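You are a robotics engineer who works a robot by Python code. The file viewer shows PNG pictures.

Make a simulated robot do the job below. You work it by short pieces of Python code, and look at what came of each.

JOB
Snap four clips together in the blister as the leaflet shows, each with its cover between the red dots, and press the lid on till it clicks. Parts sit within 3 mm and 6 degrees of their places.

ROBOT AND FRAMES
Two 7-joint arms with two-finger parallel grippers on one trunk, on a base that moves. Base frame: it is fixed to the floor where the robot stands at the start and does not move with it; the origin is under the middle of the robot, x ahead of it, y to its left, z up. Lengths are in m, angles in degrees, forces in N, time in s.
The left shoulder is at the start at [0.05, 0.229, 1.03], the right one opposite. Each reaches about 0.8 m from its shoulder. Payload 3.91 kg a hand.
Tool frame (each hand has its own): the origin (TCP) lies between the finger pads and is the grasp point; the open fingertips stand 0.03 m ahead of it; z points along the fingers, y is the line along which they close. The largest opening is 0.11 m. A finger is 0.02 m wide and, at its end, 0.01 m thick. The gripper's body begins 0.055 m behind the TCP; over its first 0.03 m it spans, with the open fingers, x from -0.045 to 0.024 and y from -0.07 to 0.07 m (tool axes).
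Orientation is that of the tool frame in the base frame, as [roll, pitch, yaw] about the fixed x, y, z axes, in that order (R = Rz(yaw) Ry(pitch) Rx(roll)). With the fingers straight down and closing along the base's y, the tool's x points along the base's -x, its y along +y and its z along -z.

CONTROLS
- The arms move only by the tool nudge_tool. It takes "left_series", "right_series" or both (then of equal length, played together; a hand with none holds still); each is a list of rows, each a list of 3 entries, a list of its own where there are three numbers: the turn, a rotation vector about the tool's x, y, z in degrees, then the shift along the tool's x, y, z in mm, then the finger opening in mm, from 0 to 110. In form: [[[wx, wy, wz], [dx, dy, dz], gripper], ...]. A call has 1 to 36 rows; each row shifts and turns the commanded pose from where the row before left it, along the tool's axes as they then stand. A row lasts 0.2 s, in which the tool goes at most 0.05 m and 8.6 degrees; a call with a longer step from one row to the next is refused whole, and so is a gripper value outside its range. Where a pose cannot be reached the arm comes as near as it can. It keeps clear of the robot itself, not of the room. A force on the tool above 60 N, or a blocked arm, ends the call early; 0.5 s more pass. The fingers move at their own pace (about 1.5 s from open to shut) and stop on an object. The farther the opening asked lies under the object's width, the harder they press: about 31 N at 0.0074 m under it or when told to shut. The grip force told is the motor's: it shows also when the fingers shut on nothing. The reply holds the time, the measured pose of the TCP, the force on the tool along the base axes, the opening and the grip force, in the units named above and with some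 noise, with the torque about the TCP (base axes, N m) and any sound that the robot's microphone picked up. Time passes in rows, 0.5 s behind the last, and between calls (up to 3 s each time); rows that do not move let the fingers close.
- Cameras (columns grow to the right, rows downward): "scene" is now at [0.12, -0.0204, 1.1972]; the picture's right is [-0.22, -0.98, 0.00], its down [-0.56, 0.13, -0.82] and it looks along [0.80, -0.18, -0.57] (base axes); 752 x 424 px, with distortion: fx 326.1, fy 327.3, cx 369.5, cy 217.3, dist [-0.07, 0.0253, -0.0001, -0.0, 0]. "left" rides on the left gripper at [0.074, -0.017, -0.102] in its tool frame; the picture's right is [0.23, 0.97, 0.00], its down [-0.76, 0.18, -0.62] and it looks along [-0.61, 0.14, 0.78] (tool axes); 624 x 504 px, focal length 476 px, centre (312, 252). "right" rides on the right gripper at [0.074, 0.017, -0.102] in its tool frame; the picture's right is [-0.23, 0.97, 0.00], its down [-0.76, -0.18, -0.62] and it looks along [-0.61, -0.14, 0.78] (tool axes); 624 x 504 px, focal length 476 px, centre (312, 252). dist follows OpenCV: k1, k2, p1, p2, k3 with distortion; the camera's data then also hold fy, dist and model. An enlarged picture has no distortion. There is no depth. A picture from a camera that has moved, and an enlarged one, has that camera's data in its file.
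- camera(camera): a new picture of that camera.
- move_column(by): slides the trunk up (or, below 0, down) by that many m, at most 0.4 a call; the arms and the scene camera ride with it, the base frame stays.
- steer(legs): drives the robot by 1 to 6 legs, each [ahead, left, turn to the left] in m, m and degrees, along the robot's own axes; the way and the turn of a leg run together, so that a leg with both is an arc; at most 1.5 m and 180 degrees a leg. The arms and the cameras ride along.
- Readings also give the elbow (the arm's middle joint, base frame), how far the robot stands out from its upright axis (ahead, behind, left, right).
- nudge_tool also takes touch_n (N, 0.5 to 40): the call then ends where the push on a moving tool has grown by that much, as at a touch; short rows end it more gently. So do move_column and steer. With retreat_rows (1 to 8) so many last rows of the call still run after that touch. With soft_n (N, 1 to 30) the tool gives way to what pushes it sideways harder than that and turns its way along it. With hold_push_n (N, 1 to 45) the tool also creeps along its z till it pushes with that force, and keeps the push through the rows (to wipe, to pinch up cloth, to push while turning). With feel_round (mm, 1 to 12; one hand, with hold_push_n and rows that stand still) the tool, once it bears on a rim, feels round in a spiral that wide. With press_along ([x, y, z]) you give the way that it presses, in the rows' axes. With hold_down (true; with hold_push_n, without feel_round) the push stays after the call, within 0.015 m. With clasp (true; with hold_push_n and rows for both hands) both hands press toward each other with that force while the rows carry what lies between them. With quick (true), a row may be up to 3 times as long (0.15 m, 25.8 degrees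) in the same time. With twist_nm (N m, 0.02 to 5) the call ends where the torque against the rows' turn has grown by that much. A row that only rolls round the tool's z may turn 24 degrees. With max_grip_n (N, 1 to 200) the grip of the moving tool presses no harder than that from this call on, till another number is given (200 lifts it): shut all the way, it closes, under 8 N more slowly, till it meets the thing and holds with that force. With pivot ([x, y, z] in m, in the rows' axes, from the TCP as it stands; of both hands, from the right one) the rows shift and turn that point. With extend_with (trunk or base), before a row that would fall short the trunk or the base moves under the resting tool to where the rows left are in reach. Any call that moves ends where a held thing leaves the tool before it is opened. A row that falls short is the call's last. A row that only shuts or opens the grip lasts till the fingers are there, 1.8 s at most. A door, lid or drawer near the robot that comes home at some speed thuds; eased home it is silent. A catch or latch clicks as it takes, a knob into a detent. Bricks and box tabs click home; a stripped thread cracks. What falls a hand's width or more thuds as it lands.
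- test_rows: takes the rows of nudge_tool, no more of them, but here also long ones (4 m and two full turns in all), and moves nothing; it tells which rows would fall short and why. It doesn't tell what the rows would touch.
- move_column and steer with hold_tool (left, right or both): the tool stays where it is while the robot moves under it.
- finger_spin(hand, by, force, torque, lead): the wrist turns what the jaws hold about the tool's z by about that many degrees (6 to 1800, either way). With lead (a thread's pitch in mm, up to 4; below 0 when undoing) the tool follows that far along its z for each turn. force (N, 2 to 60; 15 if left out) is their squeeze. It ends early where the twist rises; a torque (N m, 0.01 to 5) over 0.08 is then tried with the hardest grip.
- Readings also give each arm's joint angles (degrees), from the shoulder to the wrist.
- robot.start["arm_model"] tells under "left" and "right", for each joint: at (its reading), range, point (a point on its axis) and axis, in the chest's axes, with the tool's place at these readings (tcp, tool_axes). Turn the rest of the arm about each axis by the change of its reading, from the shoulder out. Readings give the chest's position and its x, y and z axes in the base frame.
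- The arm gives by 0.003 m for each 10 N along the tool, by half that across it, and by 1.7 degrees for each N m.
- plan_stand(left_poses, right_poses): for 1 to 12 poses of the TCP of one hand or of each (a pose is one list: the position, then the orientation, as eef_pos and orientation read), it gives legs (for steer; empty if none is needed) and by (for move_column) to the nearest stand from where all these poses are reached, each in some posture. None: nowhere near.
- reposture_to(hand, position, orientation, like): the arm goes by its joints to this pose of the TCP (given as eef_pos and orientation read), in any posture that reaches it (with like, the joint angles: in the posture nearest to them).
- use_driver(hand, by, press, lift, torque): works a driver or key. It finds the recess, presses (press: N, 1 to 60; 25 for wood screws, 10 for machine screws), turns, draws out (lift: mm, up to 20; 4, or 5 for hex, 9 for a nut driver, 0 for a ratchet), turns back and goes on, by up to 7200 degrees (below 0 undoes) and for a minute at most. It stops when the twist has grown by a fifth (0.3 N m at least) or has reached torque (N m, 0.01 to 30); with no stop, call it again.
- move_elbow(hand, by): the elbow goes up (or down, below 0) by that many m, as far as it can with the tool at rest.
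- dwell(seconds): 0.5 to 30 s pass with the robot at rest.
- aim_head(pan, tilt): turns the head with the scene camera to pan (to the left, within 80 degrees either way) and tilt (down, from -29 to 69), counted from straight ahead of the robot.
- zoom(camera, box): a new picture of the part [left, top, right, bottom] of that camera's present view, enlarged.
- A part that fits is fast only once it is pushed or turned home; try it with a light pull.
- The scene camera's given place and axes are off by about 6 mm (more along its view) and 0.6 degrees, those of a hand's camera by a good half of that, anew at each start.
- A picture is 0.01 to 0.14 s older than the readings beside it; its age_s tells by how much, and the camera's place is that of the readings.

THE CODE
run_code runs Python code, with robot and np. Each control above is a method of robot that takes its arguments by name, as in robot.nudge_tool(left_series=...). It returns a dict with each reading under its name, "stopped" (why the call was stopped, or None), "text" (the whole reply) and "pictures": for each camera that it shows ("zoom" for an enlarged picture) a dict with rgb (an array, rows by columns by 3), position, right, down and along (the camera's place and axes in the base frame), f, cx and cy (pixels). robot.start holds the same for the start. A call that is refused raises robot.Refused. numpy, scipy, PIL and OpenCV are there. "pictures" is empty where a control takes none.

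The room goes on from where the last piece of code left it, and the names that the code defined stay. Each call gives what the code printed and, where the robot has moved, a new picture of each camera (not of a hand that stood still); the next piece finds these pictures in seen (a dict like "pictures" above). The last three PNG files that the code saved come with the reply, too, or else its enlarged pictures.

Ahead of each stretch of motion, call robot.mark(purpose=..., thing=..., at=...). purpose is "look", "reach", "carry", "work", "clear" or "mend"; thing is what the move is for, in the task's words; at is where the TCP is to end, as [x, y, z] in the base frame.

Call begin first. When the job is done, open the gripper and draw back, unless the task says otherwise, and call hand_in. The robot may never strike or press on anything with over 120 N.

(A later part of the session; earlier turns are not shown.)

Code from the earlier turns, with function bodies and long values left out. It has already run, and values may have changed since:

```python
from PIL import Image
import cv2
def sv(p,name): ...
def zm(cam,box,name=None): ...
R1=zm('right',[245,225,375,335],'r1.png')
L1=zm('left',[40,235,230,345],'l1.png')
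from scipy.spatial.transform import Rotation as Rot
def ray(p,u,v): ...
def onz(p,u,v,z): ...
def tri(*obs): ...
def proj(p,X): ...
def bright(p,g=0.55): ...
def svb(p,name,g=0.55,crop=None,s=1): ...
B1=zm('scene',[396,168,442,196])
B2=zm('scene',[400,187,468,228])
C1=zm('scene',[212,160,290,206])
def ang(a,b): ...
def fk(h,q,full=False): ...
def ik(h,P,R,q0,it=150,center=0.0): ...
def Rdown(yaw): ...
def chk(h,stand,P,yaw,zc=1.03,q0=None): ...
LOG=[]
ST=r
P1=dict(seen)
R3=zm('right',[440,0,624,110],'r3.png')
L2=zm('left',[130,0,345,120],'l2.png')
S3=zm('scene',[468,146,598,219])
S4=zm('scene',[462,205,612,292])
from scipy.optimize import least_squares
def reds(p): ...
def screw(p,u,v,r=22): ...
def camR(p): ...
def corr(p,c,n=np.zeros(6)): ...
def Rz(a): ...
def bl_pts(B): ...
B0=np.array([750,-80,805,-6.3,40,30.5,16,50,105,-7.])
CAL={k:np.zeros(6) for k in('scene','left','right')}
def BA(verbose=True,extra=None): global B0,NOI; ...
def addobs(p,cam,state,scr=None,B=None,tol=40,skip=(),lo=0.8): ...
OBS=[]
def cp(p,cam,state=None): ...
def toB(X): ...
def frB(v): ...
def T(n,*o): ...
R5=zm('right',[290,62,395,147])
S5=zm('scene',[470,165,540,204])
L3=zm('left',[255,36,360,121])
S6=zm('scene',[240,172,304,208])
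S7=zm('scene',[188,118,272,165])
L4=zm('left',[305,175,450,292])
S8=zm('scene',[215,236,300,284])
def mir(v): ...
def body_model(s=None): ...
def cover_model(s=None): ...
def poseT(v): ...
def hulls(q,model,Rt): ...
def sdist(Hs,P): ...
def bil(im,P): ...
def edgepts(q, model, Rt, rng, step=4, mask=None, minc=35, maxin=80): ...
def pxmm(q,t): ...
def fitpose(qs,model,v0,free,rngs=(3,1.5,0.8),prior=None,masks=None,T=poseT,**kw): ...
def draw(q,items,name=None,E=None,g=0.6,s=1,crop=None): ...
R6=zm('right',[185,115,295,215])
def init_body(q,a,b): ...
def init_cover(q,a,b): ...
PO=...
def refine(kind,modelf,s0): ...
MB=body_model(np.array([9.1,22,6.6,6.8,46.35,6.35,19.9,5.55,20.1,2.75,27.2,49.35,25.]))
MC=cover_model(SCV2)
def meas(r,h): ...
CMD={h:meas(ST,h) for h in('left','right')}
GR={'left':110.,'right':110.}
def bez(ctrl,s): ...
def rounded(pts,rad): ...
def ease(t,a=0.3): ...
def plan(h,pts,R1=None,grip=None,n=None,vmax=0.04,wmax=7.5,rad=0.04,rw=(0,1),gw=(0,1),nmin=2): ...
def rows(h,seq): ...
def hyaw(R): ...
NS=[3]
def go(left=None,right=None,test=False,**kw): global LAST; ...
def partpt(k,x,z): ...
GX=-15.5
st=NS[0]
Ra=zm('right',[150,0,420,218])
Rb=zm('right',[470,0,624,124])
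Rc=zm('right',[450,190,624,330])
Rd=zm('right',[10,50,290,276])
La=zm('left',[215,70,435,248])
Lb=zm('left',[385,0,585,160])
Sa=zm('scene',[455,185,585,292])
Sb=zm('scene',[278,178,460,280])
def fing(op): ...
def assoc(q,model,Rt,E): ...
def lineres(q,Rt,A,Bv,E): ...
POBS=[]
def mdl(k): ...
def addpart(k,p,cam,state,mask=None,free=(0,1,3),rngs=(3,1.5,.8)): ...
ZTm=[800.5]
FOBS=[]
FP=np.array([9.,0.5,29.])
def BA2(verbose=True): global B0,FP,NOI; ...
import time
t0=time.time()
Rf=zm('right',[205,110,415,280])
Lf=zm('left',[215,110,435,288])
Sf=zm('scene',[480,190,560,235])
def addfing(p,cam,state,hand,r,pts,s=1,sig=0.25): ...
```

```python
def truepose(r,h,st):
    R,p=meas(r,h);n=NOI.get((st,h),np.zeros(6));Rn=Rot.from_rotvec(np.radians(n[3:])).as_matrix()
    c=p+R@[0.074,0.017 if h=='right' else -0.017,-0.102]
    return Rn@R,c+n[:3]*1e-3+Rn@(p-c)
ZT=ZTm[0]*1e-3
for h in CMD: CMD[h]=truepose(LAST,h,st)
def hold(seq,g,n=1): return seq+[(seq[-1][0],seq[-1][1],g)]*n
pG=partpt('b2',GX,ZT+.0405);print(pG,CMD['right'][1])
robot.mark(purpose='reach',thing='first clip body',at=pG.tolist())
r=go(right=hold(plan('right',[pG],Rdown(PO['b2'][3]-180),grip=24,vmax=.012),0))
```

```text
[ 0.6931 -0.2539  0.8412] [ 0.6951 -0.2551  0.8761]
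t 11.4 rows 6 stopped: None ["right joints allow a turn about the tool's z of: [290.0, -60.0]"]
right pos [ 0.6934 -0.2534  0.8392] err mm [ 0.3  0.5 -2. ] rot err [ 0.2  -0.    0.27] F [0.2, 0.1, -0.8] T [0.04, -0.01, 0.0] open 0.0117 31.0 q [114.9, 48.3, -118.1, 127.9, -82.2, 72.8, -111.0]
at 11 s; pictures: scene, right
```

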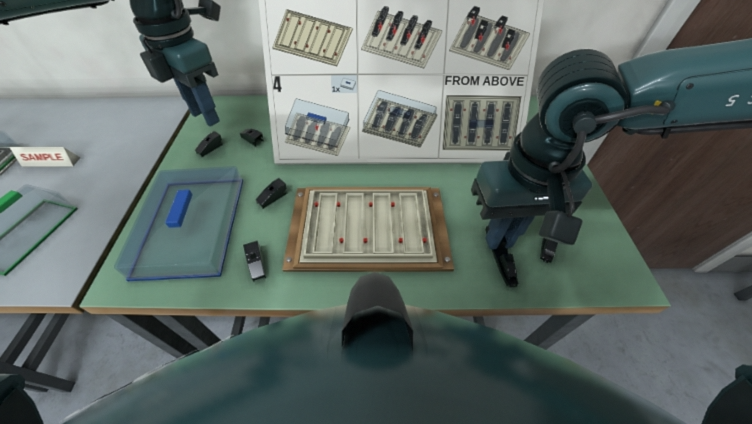

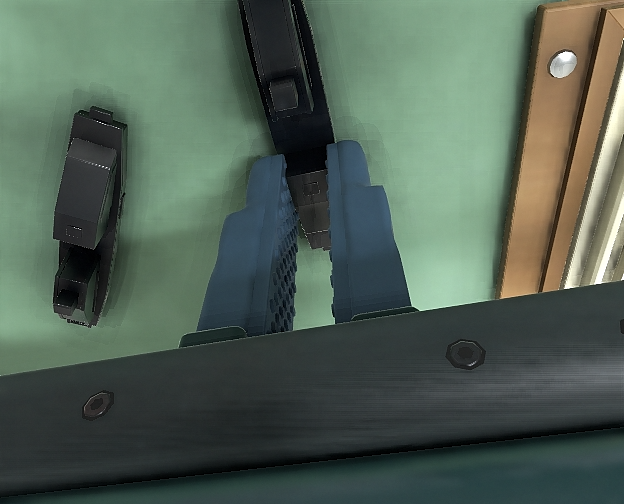

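```python
st=NS[0]
Ra=zm('right',[150,0,480,266]);Rd=zm('right',[0,95,300,337]);Sa=zm('scene',[455,220,580,292]);Sb=zm('scene',[278,178,460,280]);Rb=zm('right',[470,0,624,124])
print(addobs(Sb,'scene',st,{0:(93,65),1:(652,65),2:(45,331),3:(699,331)}))
OBS.append(dict(p=Rb,cam='right',state=(st,'right'),o={11:np.array(screw(Rb,378,260,r=85)[:2])}))
print(addpart('b3',Rd,'right',st))
PO['b2g']=PO['b2'].copy()
print(addpart('b2g',Ra,'right',st),addpart('b2g',Sa,'scene',st))
BA2();print(PO['b2g']-PO['b2'],NOI[(st,'right')])
a=draw(cp(Ra,'right',st),[(MB,poseT(PO['b2g']))],'a.png',E=POBS[-2]['E'],s=1.6)
a=draw(cp(Sa,'scene',st),[(MB,poseT(PO['b2g']))],'b.png',E=POBS[-1]['E'],s=1.4)
def intool(TR,PT): return TR[0].T@PT[0],TR[0].T@(PT[1]-TR[1])
def show(H): return (H[1]*1e3).round(2),Rot.from_matrix(H[0]).as_euler('xyz',degrees=True).round(2)
HELD=intool(truepose(LAST,'right',st),poseT(PO['b2g']));print(show(HELD))
```

```text
[0, 1, 2, 3, 4, 5, 6, 7, 8, 9, 10, 11]
(array([-0.5,  1.8,  0. , -0.5]), 65, np.float64(0.22))
(array([-0.5,  1.8,  0. , -0.2]), 68, np.float64(0.14)) (array([ 0.1, -0.4,  0. , -0.1]), 60, np.float64(0.08))
part c4 (4, 'left') 0.26
fing left 4 [0.52 0.19 0.19 0.19 0.25 0.  ]
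fing right 2 [ 0.41 -0.99  0.65 -0.59  0.19 -0.45]
fing left 2 [-1.61 -0.71 -2.01 -0.88 -1.49 -0.37]
B [745.79 -79.   813.3   -6.16  40.17  32.03  16.27  58.1  105.37  -6.29] sd [0.38 0.38 0.96 0.06] table 800.74 FP [ 9.6   0.82 28.84]
scene [ -1.76   1.46 -10.31   0.49   0.08  -0.05] [0.65 0.81 0.89 0.07 0.06 0.06]
left [ 0.53 -1.4   1.81 -0.13 -0.19 -0.19] [0.36 0.62 0.89 0.11 0.11 0.09]
right [ 0.99  1.33 -1.88 -0.01  0.06 -0.4 ] [0.27 0.59 0.84 0.09 0.09 0.08]
[-0.0759 -0.2106 -0.0513 -0.0088  0.      0.    ] [ 0.1234 -1.5442  0.0443 -0.072  -0.0124  0.0984]
(array([16.17,  1.2 , 38.57]), array([-179.87,    0.01,    0.38]))
at 11 s; pictures: a.png, b.png
```

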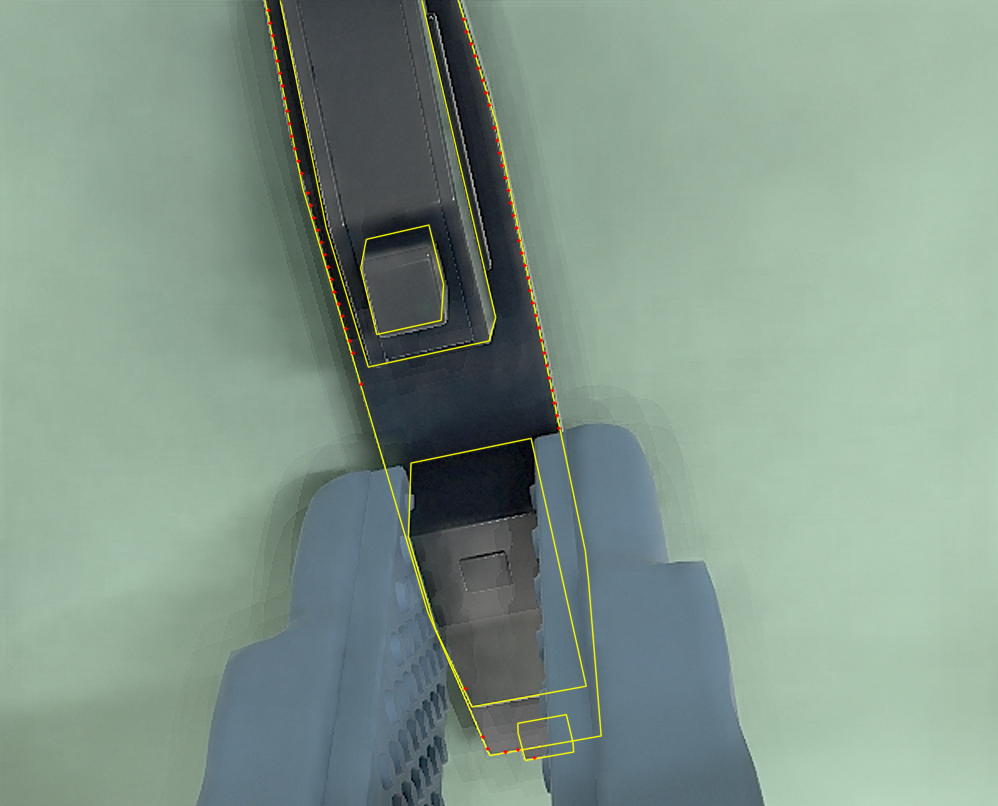

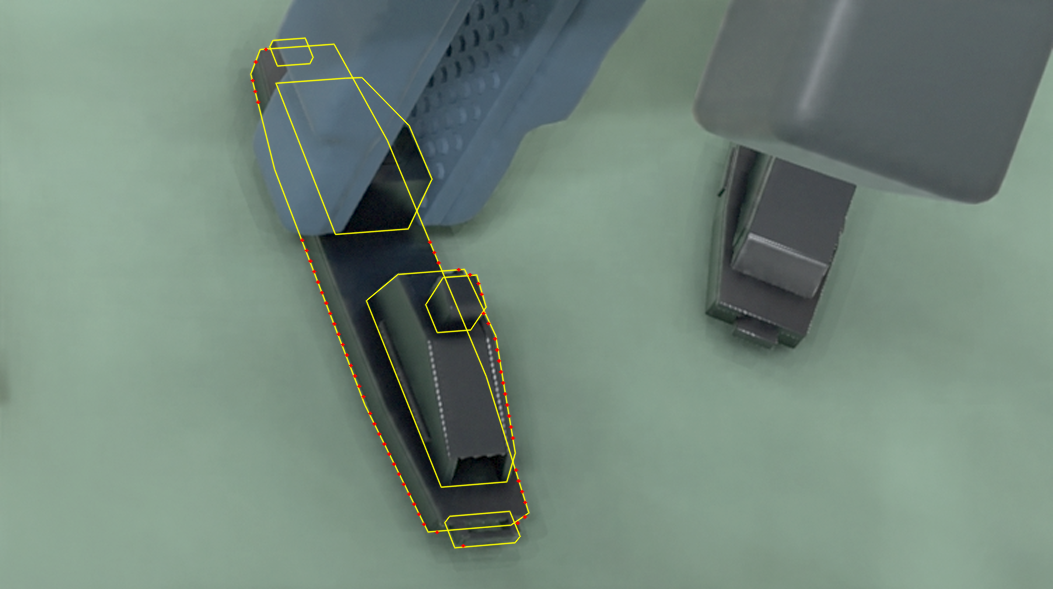

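```python
q=cp(Ra,'right');R,t=meas(LAST,'right')
def tool_on_z(q,TR,u,v,z):
    o,d=ray(q,u,v);o=TR[0].T@(o-TR[1]);d=TR[0].T@d;return (o+d*(z*1e-3-o[2])/d[2])*1e3
print([tool_on_z(q,(R,t),u/1.6,v/1.6,FP[2]).round(2) for u,v in((403,466),(535,437))])
FLOOR=-2.7
def pocket(k,z=FLOOR,da=0,db=0): return Rz(B0[3]+(180 if k%2 else 0)),frB([da,(1.5-k)*B0[4]+db,z])
def toolfor(PT,H): R=PT[0]@H[0].T;return R,PT[1]-R@H[1]
CMD['right']=truepose(LAST,'right',st)
Rt,pt=toolfor(pocket(1,8),HELD);print(pt,hyaw(Rt))
p0=CMD['right'][1];zc=pt[2]+.03
seq=plan('right',[[p0[0],p0[1],zc],[pt[0],pt[1],zc],pt],Rt,rw=(.15,.85),vmax=.035,rad=.035)
robot.mark(purpose='carry',thing='first clip body to the second pocket',at=pt.tolist())
r=go(right=seq)
```

```text
[array([10.57, -5.46, 28.84]), array([10.69,  8.24, 28.84])]
[ 0.7639 -0.0619  0.8599] -5.784477823421719
t 13.9 rows 11 stopped: None ["right joints allow a turn about the tool's z of: [300.0, -70.0]"]
right pos [ 0.7628 -0.0623  0.862 ] err mm [-1.1 -0.4  2.1] rot err [-0.23  0.04 -0.12] F [-0.3, -0.2, -0.9] T [-0.01, -0.03, 0.01] open 0.0117 31.3 q [111.2, 9.3, -109.4, 97.9, -70.5, 72.5, -98.4]
at 14 s; pictures: scene, right
```

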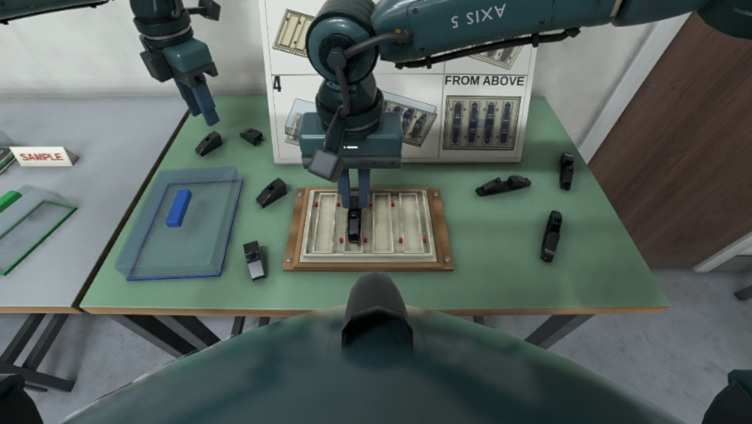

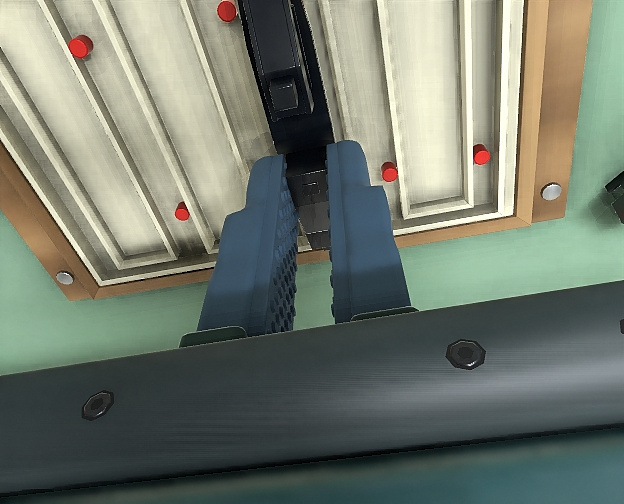

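```python
def screw_auto(q,p,i):
    P=bl_pts(B0)[i];u,v=proj(q,P);k=pxmm(q,P);r=int(k*6.5);Hh,Ww=p['rgb'].shape[:2]
    if not(k*4.5<u<Ww-k*4.5 and k*4.5<v<Hh-k*4.5):return None
    x,y,a=screw(p,u,v,r);dv=P-q['position'];c=dv@q['along']/np.linalg.norm(dv);se=abs(dv[2])/np.linalg.norm(dv)
    A=np.pi*(3.55*k)**2*(se+0.2*np.sqrt(1-se*se))/c
    return np.array([x,y]) if 0.8*A<a<1.25*A and np.hypot(x-u,y-v)<3*k else None
def feats(p,cam,state,skip=()):
    q=cp(p,cam,state);P=bl_pts(B0);uv=proj(q,P);rs=reds(p);o={}
    for i in range(8):
        if len(rs)==0 or i in skip:continue
        dv=P[i]-q['position'];dist=np.linalg.norm(dv);c=dv@q['along']/dist;k=pxmm(q,P[i]);se=abs(dv[2])/dist
        A=(np.pi*2.5**2*se+5*5.3*np.sqrt(1-se*se))*k*k/c
        d=np.linalg.norm(rs[:,:2]-uv[i],axis=1);j=d.argmin()
        if d[j]<4*k:
            if 0.88<rs[j,2]/A<1.25:o[i]=rs[j,:2]
    for i in range(8,12):
        s=None if i in skip else screw_auto(q,p,i)
        if s is not None:o[i]=s
    return o
def locate(ps,cam,state,skip=()):
    fs=[feats(p,cam,state,skip) for p in ps];P=bl_pts(B0)
    def res(n,pr=False):
        r=[n/np.array([.9,.9,.9,.15,.15,.15])]
        for p,o in zip(ps,fs):
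            ids=sorted(o)
            if not ids:continue
            q=corr(p,CAL[cam],n);e=(proj(q,P[ids])-np.array([o[i] for i in ids]))/pxmm(q,P[ids])[:,None];r.append(e.ravel()/.12)
            if pr:print(' ',cam,ids,np.abs(e).max(1).round(2))
        return np.concatenate(r)
    s=least_squares(res,np.zeros(6),loss='soft_l1',f_scale=1.5);NOI[(state,cam)]=s.x;res(s.x,True);print(' noise',s.x.round(2))
    for p,o in zip(ps,fs):OBS.append(dict(p=p,cam=cam,state=(state,cam),o=o))
def vec(PT): e=Rot.from_matrix(PT[0]).as_euler('xyz',degrees=True);return np.r_[PT[1]*1e3,e[2],e[1],e[0]]
def comp(A,Bq): return A[0]@Bq[0],A[1]+A[0]@Bq[1]
def rel(PT,REF):
    return np.r_[(PT[1]-REF[1])*1e3@Rz(B0[3]),np.degrees(Rot.from_matrix(PT[0]@REF[0].T).as_rotvec())@Rz(B0[3])]
def sbox(P,w=125):
    u,v=proj(cp(seen_scene(),'scene'),P);u=np.clip(u,w/2,751-w/2);return [u-w/2,v-w*.28,u+w/2,v+w*.28]
def seen_scene(): return robot.camera(camera='scene')['pictures']['scene']
def hover_meas(h,model,H,REF,skipH=(),skipS=(),hbox=(130,0,490,290),prior=(2,2,1,1,.4,.4),sw=110,useS=True):
    st=NS[0]
    Hz=zm(h,hbox);Hf=robot.camera(camera=h)['pictures'][h];Sb=zm('scene',[278,178,460,280])
    locate([Hf,Hz],h,st,skipH);locate([Sb],'scene',st,skipS)
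    TR=truepose(LAST,h,st);PT=comp(TR,H);Sz=zm('scene',sbox(PT[1]+PT[0]@[0.024 if model is MC else 0,0,.008],sw))
    qs=[cp(Hz,h,st),cp(Sz,'scene',st)][:2 if useS else 1]
    print('predicted',rel(PT,REF).round(2))
    v,E,e=fitpose(qs,model,vec(PT),range(6),rngs=(2,1,.7),prior=prior,minc=16)
    PM=poseT(v);print('measured ',rel(PM,REF).round(2),[len(x) for x in E],round(e,3),'in tool',*show(intool(TR,PM)))
    draw(qs[0],[(model,PM)],'a.png',E=E[0],s=1.5)
    if useS:draw(qs[1],[(model,PM)],'b.png',E=E[1],s=1.4)
    return TR,PM,qs
TR,PM,qs=hover_meas('right',MB,HELD,pocket(1))
```

```text
right [0, 1, 6, 8, 9] [0.04 0.06 0.18 0.12 0.02]
  right [1, 3] [0.15 0.33]
 noise [-0.07  0.17  1.68 -0.01 -0.1   0.02]
  scene [0, 1, 2, 3, 4, 5, 6, 7, 8, 9, 10, 11] [0.08 0.05 0.01 0.03 0.03 0.02 0.03 0.09 0.11 0.09 0.1  0.07]
 noise [ 0.48  0.15 -0.14 -0.01  0.04 -0.03]
predicted [-0.89 -0.42 14.61 -0.23 -0.09 -0.1 ]
measured  [ 1.05 -1.57 14.87 -1.32  1.   -0.03] [148, 125] 0.09 in tool [14.23  0.04 38.32] [-178.78    1.1     0.32]
at 14 s; pictures: a.png, b.png
```

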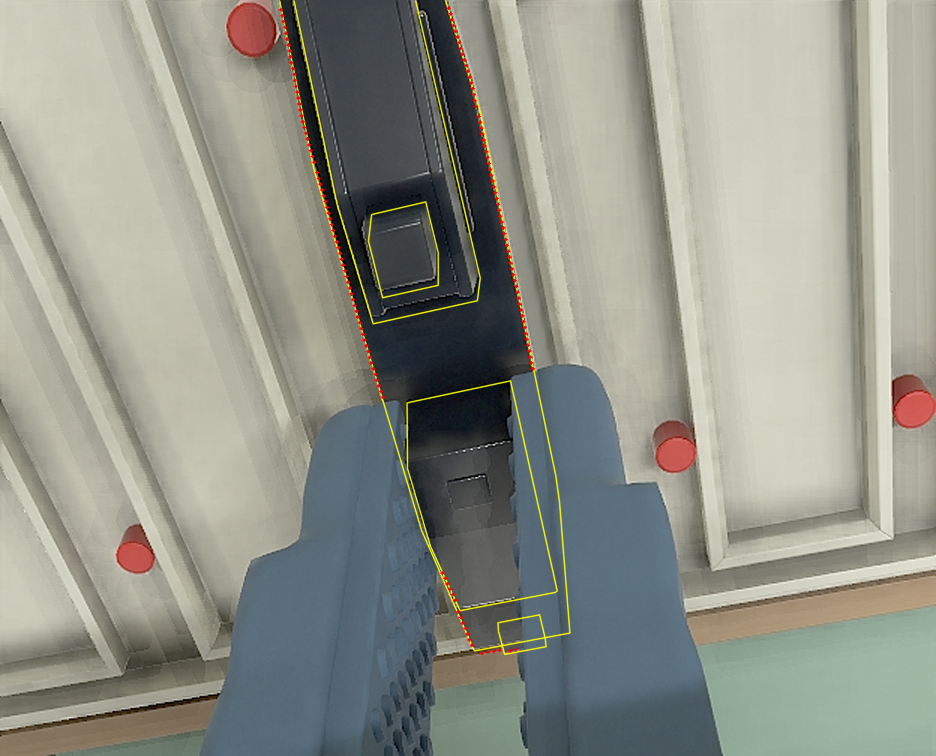

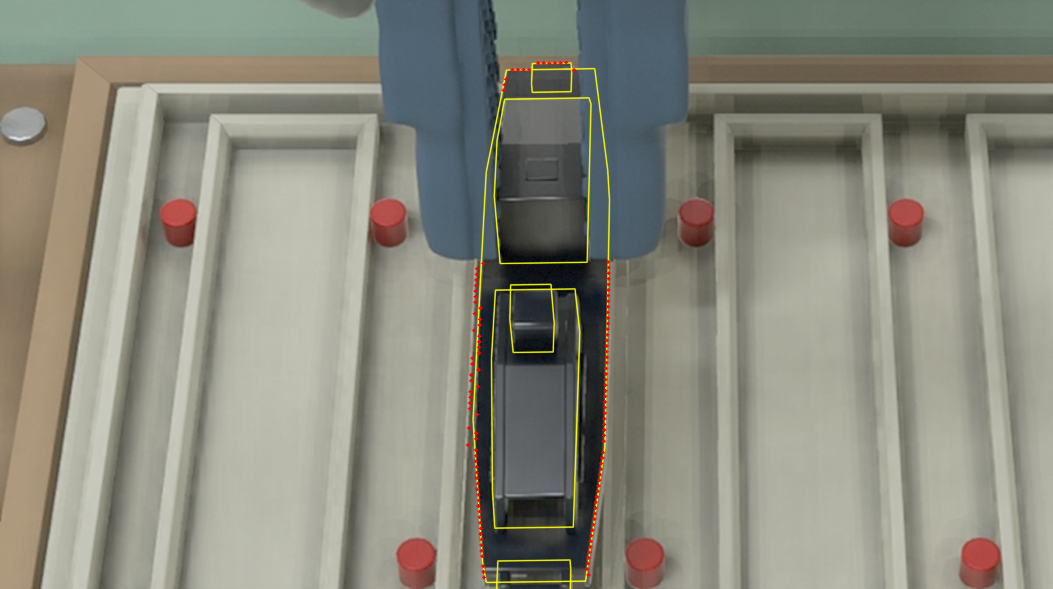

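```python
Ra2=zm('right',[150,0,480,266])
A_=bright(Ra,.45)[:,130:420];B_=bright(Ra2,.45)[:,130:420]
im=cv2.resize(np.hstack([A_,B_]),None,fx=2,fy=2,interpolation=cv2.INTER_CUBIC)
for y in range(0,1008,50):cv2.line(im,(540,y),(620,y),(255,0,0),1)
Image.fromarray(im).save('a.png')
print(Ra['f'],Ra['cx'],Ra['cy'],Ra2['f'],Ra2['cx'],Ra2['cy'])
for p,r_ in((Ra,LOG[-2]),(Ra2,LOG[-1])):
    R,t=meas(r_,'right');print(R.T@(p['position']-t),R.T@p['along'],R.T@p['right'])
for r_ in [ST]+LOG:
    P,R=fk('right',r_['right_joint angles']);C=np.array(r_['chest axes']).T;print((C@P+r_['chest position']-np.array(r_['right_eef_pos']))*1e3,r_['chest position'],r_['right_eef_pos'])
```

```text
899.5 306.3 476.5 899.5 306.3 476.5
[ 0.0744  0.0173 -0.1018] [-0.6059 -0.1411  0.7828] [-0.2301  0.9732 -0.0028]
[ 0.0727  0.0162 -0.1013] [-0.6062 -0.1415  0.7825] [-0.2283  0.9735 -0.0008]
[-0.5756 -1.0551 -0.3899] [0.3638, -0.0399, 1.0303] [0.6934, -0.2946, 1.1463]
[ 0.14    0.8251 -0.4379] [0.3646, -0.0393, 1.0309] [0.6946, -0.2547, 0.8758]
[-0.7698  0.7713  1.0417] [0.3647, -0.0393, 1.0309] [0.6934, -0.2534, 0.8392]
[1.2315 0.8055 0.0293] [0.3647, -0.0392, 1.0305] [0.7628, -0.0623, 0.862]
at 14 s; pictures: a.png
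```

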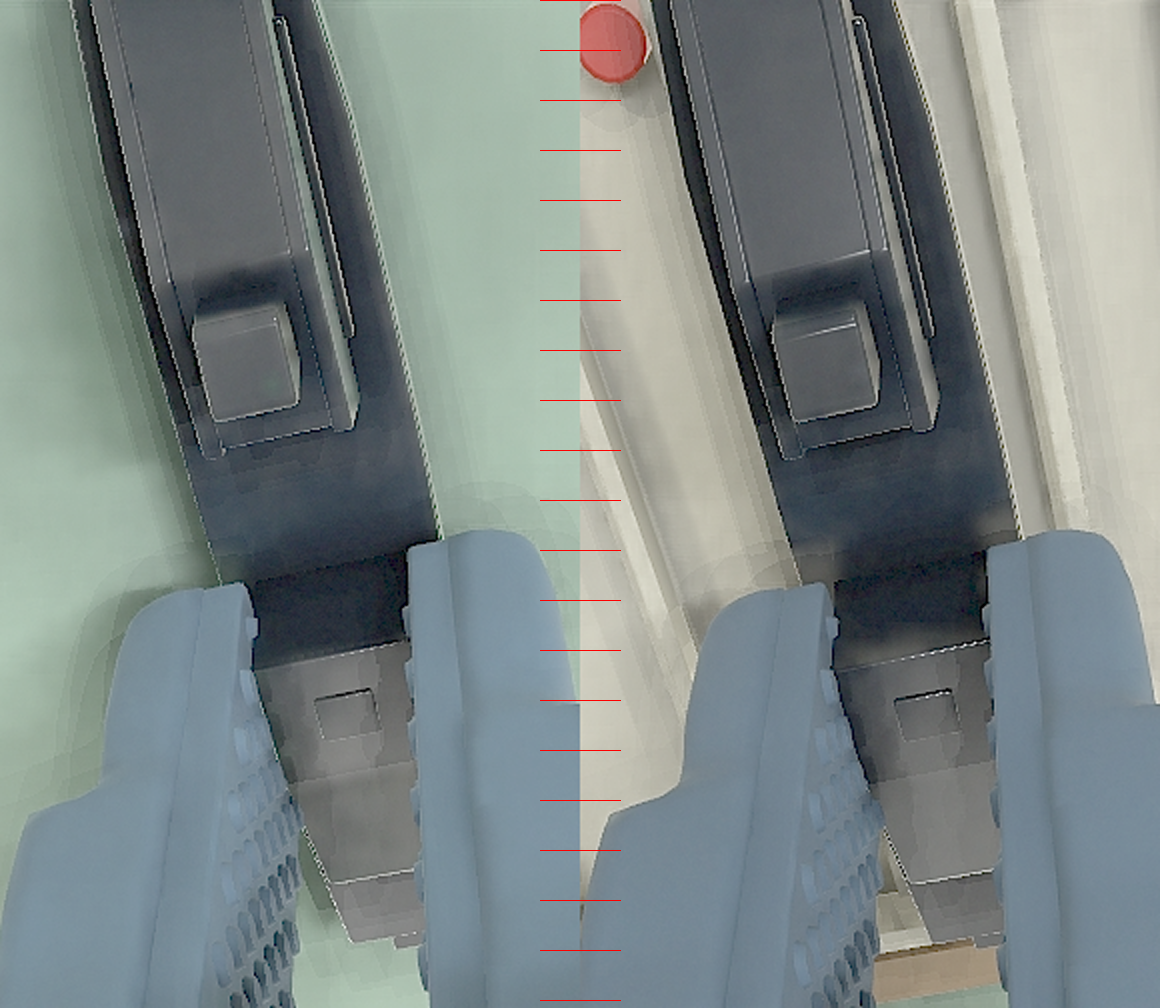

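```python
NOM={}
for h,s in(('right',1),('left',-1)):
    rt=np.array([-s*0.2292,0.9734,0]);al=np.array([-0.6065,-s*0.1428,0.782]);al/=np.linalg.norm(al);rt-=al*(rt@al);rt/=np.linalg.norm(rt)
    NOM[h]=(np.array([rt,np.cross(al,rt),al]).T,np.array([0.0738,s*0.0171,-0.1018]))
def toolof(p,h,n=np.zeros(6)):
    Rc=Rot.from_rotvec(np.radians(n[3:])).as_matrix()@camR(p);R=Rc@NOM[h][0].T
    return R,np.array(p['position'])+n[:3]*1e-3-R@NOM[h][1]
HP={}
def truepose(r,h,st): return toolof(HP[(st,h)],h,NOI.get((st,h),np.zeros(6)))
def addstate(st,h,p,r):
    HP[(st,h)]=p;Rm,tm=meas(r,h)
    def fn(C,N,fp,pr):
        R,t=toolof(p,h,N[(st,h)]);return np.r_[(t-tm)*1e3/.7,np.degrees(Rot.from_matrix(R@Rm.T).as_rotvec())/.12]
    FOBS.append(dict(state=(st,h),fn=fn))
def addfing(p,cam,state,hand,r,pts,s=1,sig=0.25):
    op=r[hand+'_opening']*1e3;uv=np.array([[(a[2]+.5)/s-.5,(a[3]+.5)/s-.5] for a in pts]);sx=np.array([a[0] for a in pts]);sy=np.array([a[1] for a in pts])
    def fn(C,N,fp,pr):
        R,t=toolof(HP[(state,hand)],hand,N[(state,hand)])
        X=np.c_[sx*fp[0],sy*(op/2+fp[1]),0*sx+fp[2]]*1e-3@R.T+t;q=corr(p,C[cam],N[(state,cam)])
        e=(proj(q,X)-uv)/pxmm(q,X[0])
        if pr and np.abs(e).max()>.4:print('fing',cam,state,e.round(2).ravel())
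        return e.ravel()/sig
    FOBS.append(dict(state=(state,cam),fn=fn))
FOBS.clear()
for s_,h,p,r_ in[(0,'left',L1,robot.start),(0,'right',R1,robot.start),(2,'left',L2,ST),(2,'right',R3,ST),(4,'left',Lf,LOG[0]),(4,'right',Rf,LOG[0]),(5,'right',Ra,LOG[1]),(6,'right',Ra2,LOG[2])]:addstate(s_,h,p,r_)
addfing(Rf,'right',4,'right',LOG[0],[(1,-1,268,266),(-1,-1,358,535),(1,1,808,155)],1.8)
addfing(Lf,'left',4,'left',LOG[0],[(1,-1,227,168),(1,1,857,304),(-1,1,760,565)],1.8)
addfing(Sf,'scene',4,'right',LOG[0],[(1,-1,586,556),(-1,-1,508,396),(1,1,252,582)],1.5)
addfing(P1['right'],'right',2,'right',ST,[(1,-1,135,185),(-1,-1,159,231),(1,1,493,109)],1,.5)
addfing(P1['left'],'left',2,'left',ST,[(1,-1,128,114),(1,1,498,194),(-1,1,470,240)],1,.5)
addfing(Ra2,'right',6,'right',LOG[2],[(1,-1,245+260,582),(1,1,407+260,548)],2)
BA2();ZT=ZTm[0]*1e-3
HELD=intool(truepose(None,'right',5),poseT(PO['b2g']));print(show(HELD))
for s_,r_ in((4,LOG[0]),(5,LOG[1]),(6,LOG[2])):print(s_,truepose(None,'right',s_)[1],r_['right_eef_pos'],NOI[(s_,'right')].round(2))
TR=truepose(None,'right',6);PT=comp(TR,HELD);print(rel(PT,pocket(1)).round(2))
qs=[cp(Ra2,'right',6),cp(zm('scene',sbox(PT[1],120)),'scene',6)]
v,E,e=fitpose(qs,MB,vec(PT),[0,1,3],rngs=(1.5,.7),minc=16);print(rel(poseT(v),pocket(1)).round(2),e)
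v,E,e=fitpose(qs[1:],MB,vec(PT),[0,1,3],rngs=(1.5,.7),minc=16);print(rel(poseT(v),pocket(1)).round(2),e)
draw(qs[1],[(MB,PT)],'b.png',E=E[0],s=1.6);
```

```text
dots (6, 'right') [1, 3] [0.15 0.36]
fing left 2 [ 0.15  0.07 -0.79 -0.07 -0.36  0.31]
B [745.76 -79.51 812.9   -6.1   40.16  32.02  16.26  58.1  105.31  -6.3 ] sd [0.28 0.25 0.91 0.05] table 800.31 FP [ 9.6   0.88 28.79]
scene [-0.91  1.79 -9.69  0.5   0.05 -0.1 ] [0.54 0.75 0.82 0.06 0.06 0.06]
left [-0.8  -1.45  2.36 -0.11 -0.13 -0.18] [0.28 0.6  0.8  0.1  0.08 0.08]
right [ 0.18  1.69 -1.31 -0.01  0.11 -0.49] [0.2  0.57 0.77 0.07 0.06 0.06]
(array([15.02, -0.24, 38.76]), array([-179.73,   -0.03,    0.23]))
4 [ 0.6954 -0.2554  0.8749] [0.6946, -0.2547, 0.8758] [ 0.17  0.14  0.05  0.02 -0.02 -0.  ]
5 [ 0.6927 -0.2541  0.839 ] [0.6934, -0.2534, 0.8392] [-0.09 -1.04 -0.15 -0.1   0.    0.07]
6 [ 0.7636 -0.0625  0.863 ] [0.7628, -0.0623, 0.862] [-0.31  0.62  1.43 -0.01 -0.05 -0.02]
[ 0.91 -1.63 14.   -0.31 -0.05 -0.  ]
[ 1.6  -1.6  14.   -0.31 -0.05 -0.06] 0.12702921081505172
[ 1.86 -1.59 14.   -0.31 -0.05 -0.26] 0.07167813808482656
at 14 s; pictures: b.png
```

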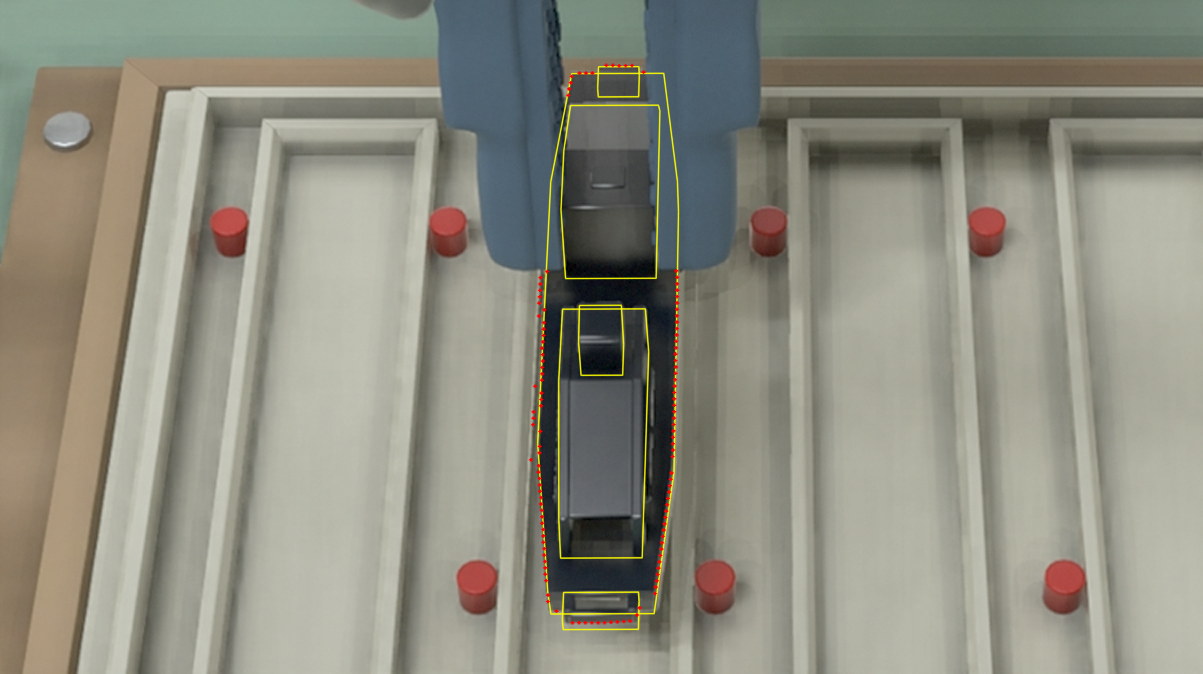

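```python
def nudgeB(h,d,rv=(0,0,0),about=None,**kw):
    R,p=CMD[h];dR=Rot.from_rotvec(Rz(B0[3])@np.radians(rv)).as_matrix();c=p if about is None else about
    return plan(h,[c+dR@(p-c)+Rz(B0[3])@np.array(d)*1e-3],dR@R,**kw)
def hover_meas(h,model,H,REF,skipH=(),skipS=(),hbox=(130,0,490,290),sw=120,pics=True):
    st=NS[0]
    Hz=zm(h,hbox);Hf=robot.camera(camera=h)['pictures'][h];Sb=zm('scene',[278,178,460,280])
    locate([Hf,Hz],h,st,skipH);locate([Sb],'scene',st,skipS);addstate(st,h,Hz,LAST)
    TR=truepose(LAST,h,st);PT=comp(TR,H);Sz=zm('scene',sbox(PT[1]+PT[0]@[0.024 if model is MC else 0,0,.008],sw))
    qs=[cp(Hz,h,st),cp(Sz,'scene',st)]
    print('tool',TR[1],'from cmd',((TR[1]-CMD[h][1])*1e3@Rz(B0[3])).round(2));print('predicted',rel(PT,REF).round(2));out=[]
    for q,n in zip(qs,'ab'):
        try:
            v,E,e=fitpose([q],model,vec(PT),[0,1,3],rngs=(1.5,.7),minc=16);print(' seen',n,rel(poseT(v),REF).round(2)[[0,1,5]],len(E[0]),round(e,3));out.append(poseT(v))
        except Exception as ex:print(ex);E=[None]
        if pics:draw(q,[(model,PT)],n+'.png',E=E[0],s=1.4)
    return TR,PT,qs,out
robot.mark(purpose='carry',thing='first clip body into the second pocket',at=toolfor(pocket(1),HELD)[1].tolist())
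r=go(right=nudgeB('right',[-1.3,1.6,-7.0],(0.3,0.05,0.1),about=PT[1],n=3))
TR,PT,qs,out=hover_meas('right',MB,HELD,pocket(1),skipH=(3,))
```

```text
t 15.0 rows 3 stopped: None ["right joints allow a turn about the tool's z of: [300.0, -70.0]"]
right pos [ 0.7617 -0.0582  0.8546] err mm [-1.1  2.2  1.7] rot err [ 0.07 -0.04 -0.32] F [-0.7, -0.5, 1.2] T [-0.01, -0.01, 0.02] open 0.0117 30.8 q [110.5, 9.1, -109.7, 98.3, -71.3, 71.4, -97.9]
  right [0, 6, 8, 9] [0.07 0.08 0.04 0.09]
  right [0] [0.05]
 noise [-0.12  1.36  1.07 -0.01 -0.11 -0.09]
  scene [0, 2, 3, 4, 5, 6, 7, 8, 9, 10, 11] [0.06 0.05 0.03 0.09 0.03 0.04 0.08 0.05 0.04 0.05 0.06]
 noise [ 0.42  0.2  -0.06  0.    0.03 -0.01]
tool [ 0.7627 -0.06    0.8553] from cmd [-0.12  0.38  2.46]
predicted [-0.24  1.2   6.36  0.31 -0.04  0.08]
 seen a [-0.45  1.15  0.11] 145 0.084
 seen b [-0.31  1.37 -0.23] 117 0.071
at 15 s; pictures: scene, right, a.png, b.png
```

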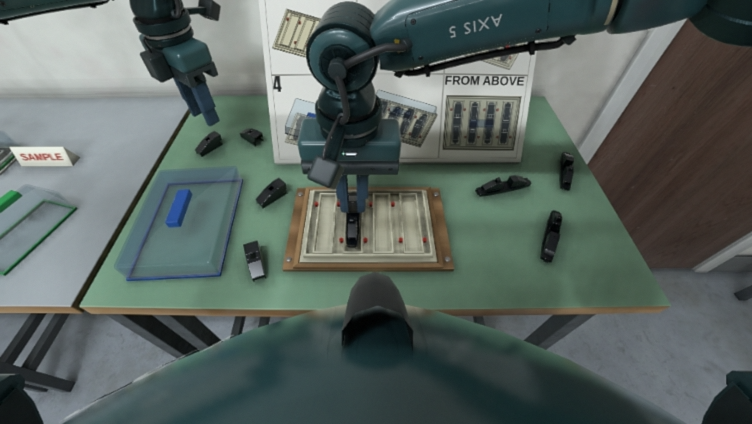

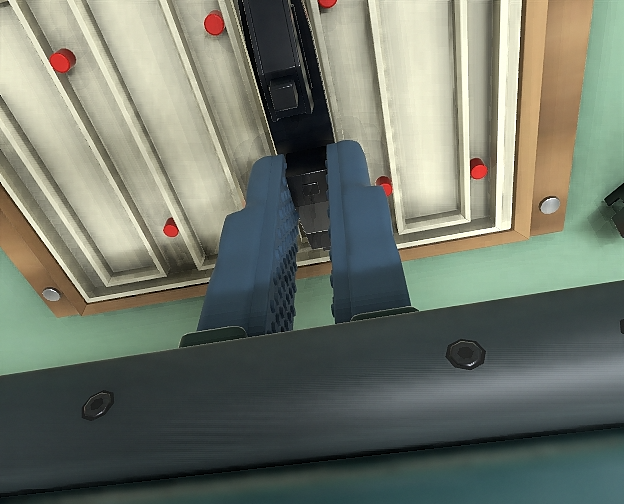

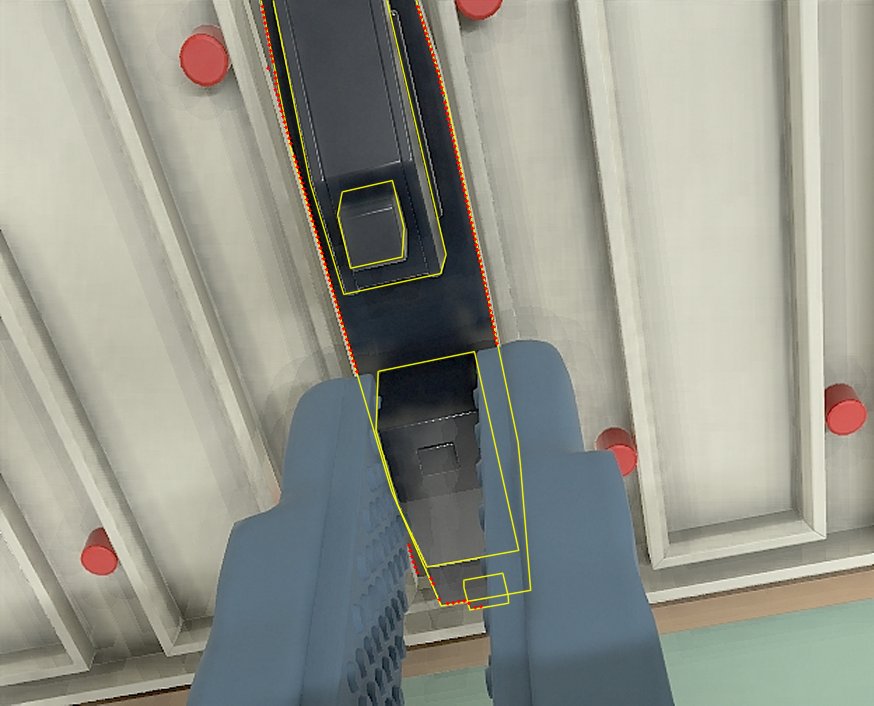

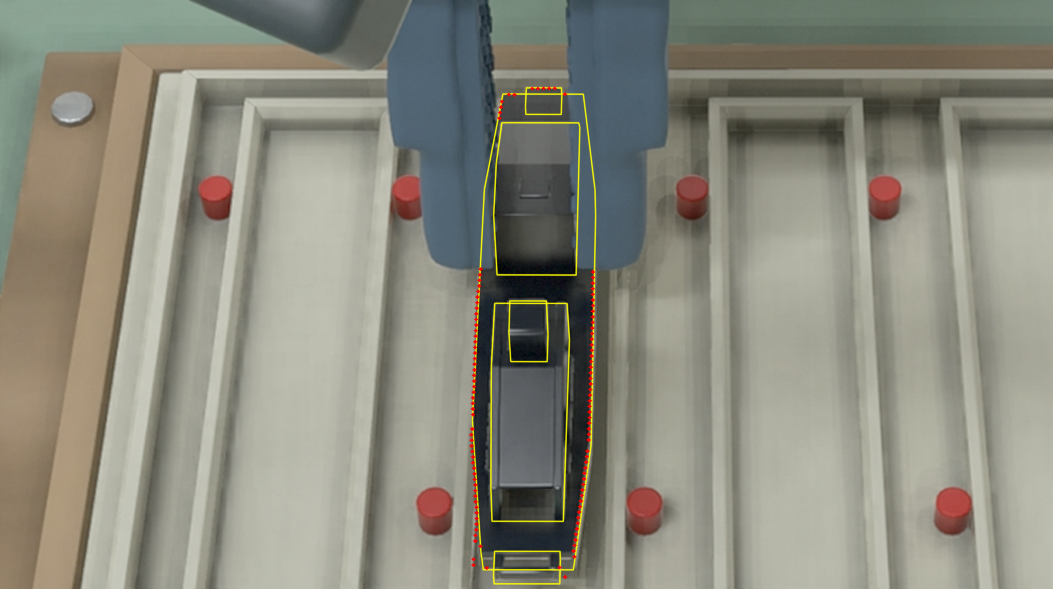

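```python
def steps(h,ds,rv=(0,0,0),about=None,g=None):
    R,p=CMD[h];dR=Rot.from_rotvec(Rz(B0[3])@np.radians(rv)).as_matrix();c=p if about is None else about
    p=c+dR@(p-c);out=[]
    for d in ds:p=p+Rz(B0[3])@np.array(d)*1e-3;out.append((dR@R,p,GR[h] if g is None else g))
    return out
r=go(right=steps('right',[(.3,-1.3,-.5),(0,0,-1),(0,0,-1.5),(0,0,-1.5),(0,0,-1.5),(0,0,-1),(0,0,-1),(0,0,-1)],(-.2,0,0),PT[1]),touch_n=5)
print(r['text'][:300])
TR,PT,qs,out=hover_meas('right',MB,HELD,pocket(1),skipH=(0,1,3))
```

```text
t 17.0 rows 8 stopped: stopped in row 8 (right hand): the force on the tool changed by as much as was asked; the commanded pose now lies on the row's line, as far along as the tool got ["right joints allow a turn about the tool's z of: [300.0, -70.0]", "stopped in row 8 (right hand): the force on the tool changed by as much as was asked; the commanded pose now lies on the row's line, as far along as the tool got"]
right pos [ 0.763  -0.0622  0.8491] err mm [ 0.  -0.6  5.2] rot err [ 0.27 -0.06 -0.32] F [0.1, -0.2, -0.4] T [-0.02, -0.01, 0.0] open 0.0117 31.6 q [109.9, 9.2, -110.1, 98.4, -72.0, 71.0, -97.8]
clock: 17.0
left_eef_pos: [0.9646, 0.177, 0.8837]
left_orientation: [179.9, 0.0, -44.4]
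left_force: [0.1, 0.4, -0.1]
left_wrist_torque: [-0.02, 0.01, 0.0]
left_opening: 0.036
left_gripper_force: 0.0
left_joint angles: [107.4, 37.3, -113.2, 68.3, -72.5, 83.9, -10.8]
left_elbow: [0.7045, 0.3263, 1.099
  right [6, 8, 9] [0.03 0.01 0.03]
 noise [-0.44 -1.12  0.29 -0.02  0.05 -0.05]
  scene [0, 1, 2, 3, 4, 5, 6, 7, 8, 9, 10, 11] [0.08 0.03 0.03 0.04 0.05 0.05 0.02 0.08 0.09 0.03 0.06 0.07]
 noise [ 0.42 -0.03 -0.19  0.01  0.02  0.01]
tool [ 0.7632 -0.0613  0.849 ] from cmd [0.19 0.32 5.11]
predicted [ 0.33 -0.07  0.03  0.27  0.02  0.12]
 seen a [ 0.4  -0.17  0.12] 142 0.133
 seen b [ 2.08  0.   -0.16] 125 0.129
at 17 s; pictures: scene, right, a.png, b.png
```

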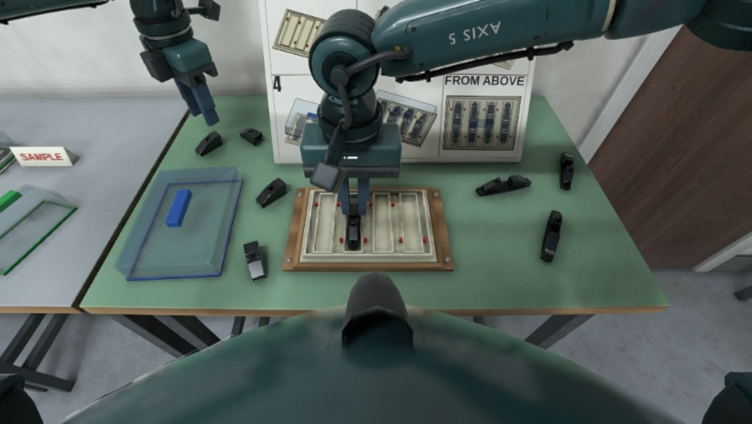

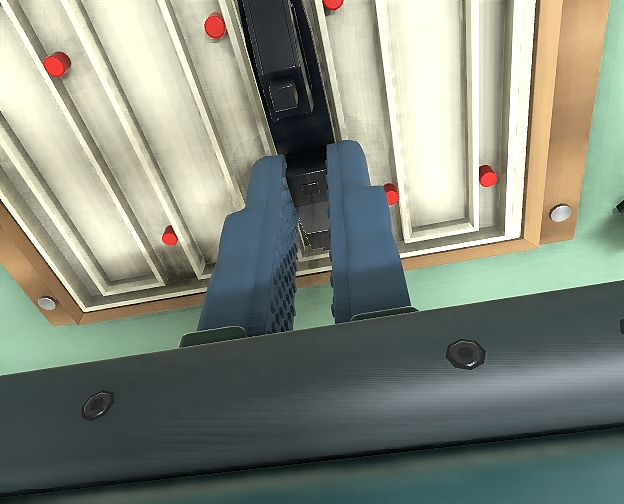

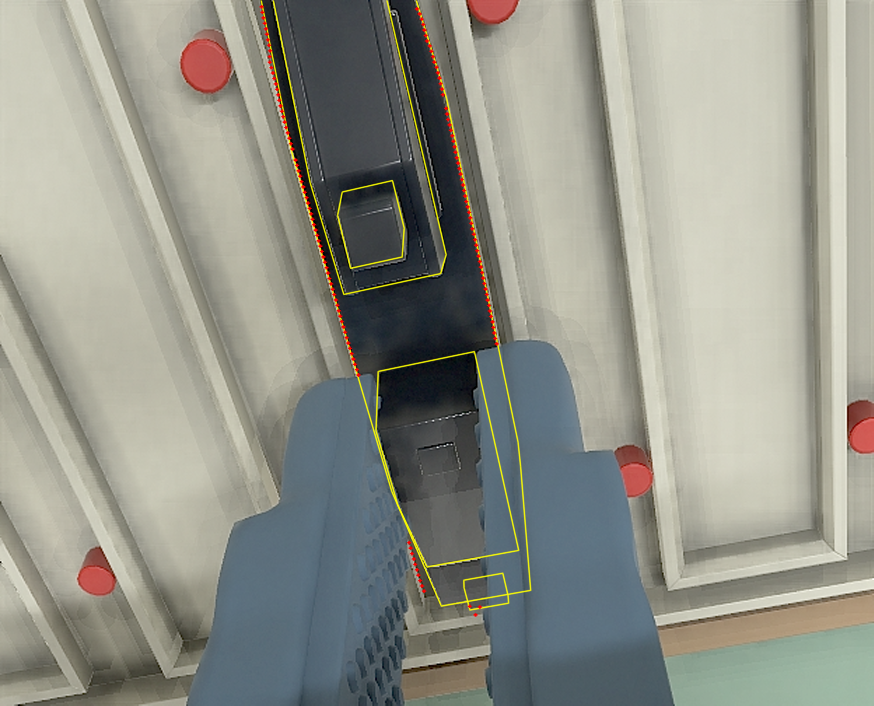

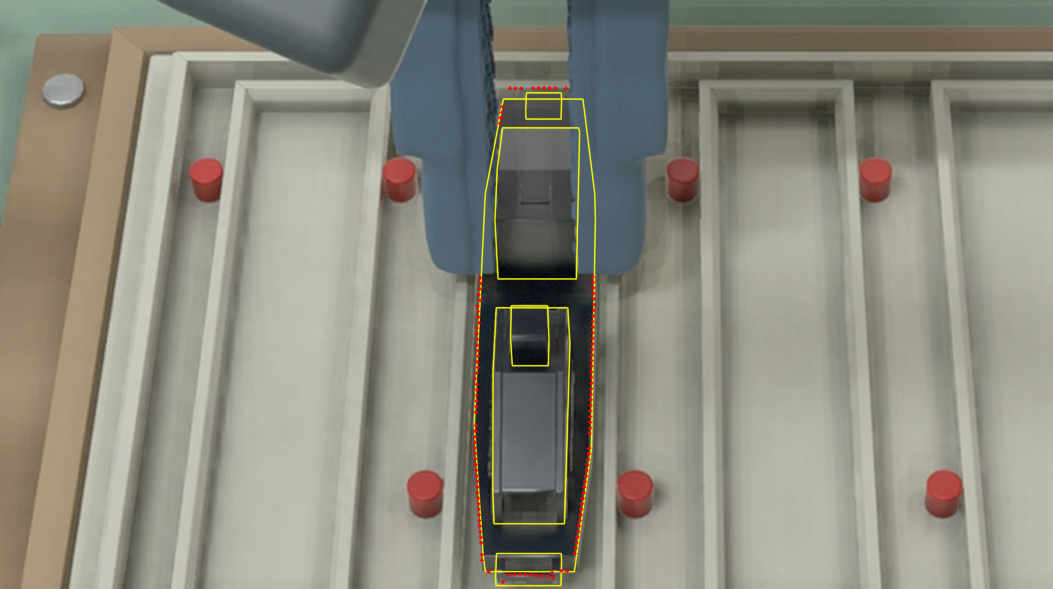

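```python
def release_to(h,gopen,zc,pG,Rg,gfin,vmax=.04,close=True,rad=.035):
    # returns (clear part, reach part) of one flowing path
    R0,p0=CMD[h];s0=[(R0,p0,gopen)];g=GR[h];GR[h]=gopen
    s1=plan(h,[[p0[0],p0[1],zc],[pG[0],pG[1],zc],pG],Rg,grip=gfin,rw=(.17,.8),gw=(.2,.5),vmax=vmax,rad=rad);GR[h]=g
    return s0,s1
CMD['right']=TR
pG=partpt('b3',GX,ZT+.040)
s0,s1=release_to('right',23,0.900,pG,Rdown(PO['b3'][3]),27)
robot.mark(purpose='clear',thing='first clip body',at=CMD['right'][1].tolist())
r=go(right=s0)
robot.mark(purpose='reach',thing='second clip body',at=pG.tolist())
r=go(right=hold(hold(s1,27,1),0))
```

```text
t 17.6 rows 1 stopped: None ["right joints allow a turn about the tool's z of: [300.0, -70.0]"]
right pos [ 0.7628 -0.0618  0.8495] err mm [-0.4 -0.5  0.5] rot err [-0.04 -0.04 -0.25] F [0.4, 0.3, 0.9] T [-0.04, 0.0, -0.01] open 0.023 0.0 q [109.9, 9.1, -110.0, 98.2, -71.9, 71.0, -97.8]
t 21.3 rows 15 stopped: None ["right joints allow a turn about the tool's z of: [260.0, -80.0]"]
right pos [ 0.6854 -0.3276  0.8416] err mm [-1.6  2.2  1.3] rot err [-0.14 -0.03 -0.43] F [-0.5, 0.3, 0.5] T [-0.05, 0.0, -0.02] open 0.0124 31.5 q [119.9, 62.6, -123.6, 128.2, -83.5, 76.9, -91.0]
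at 21 s; pictures: scene, right
```

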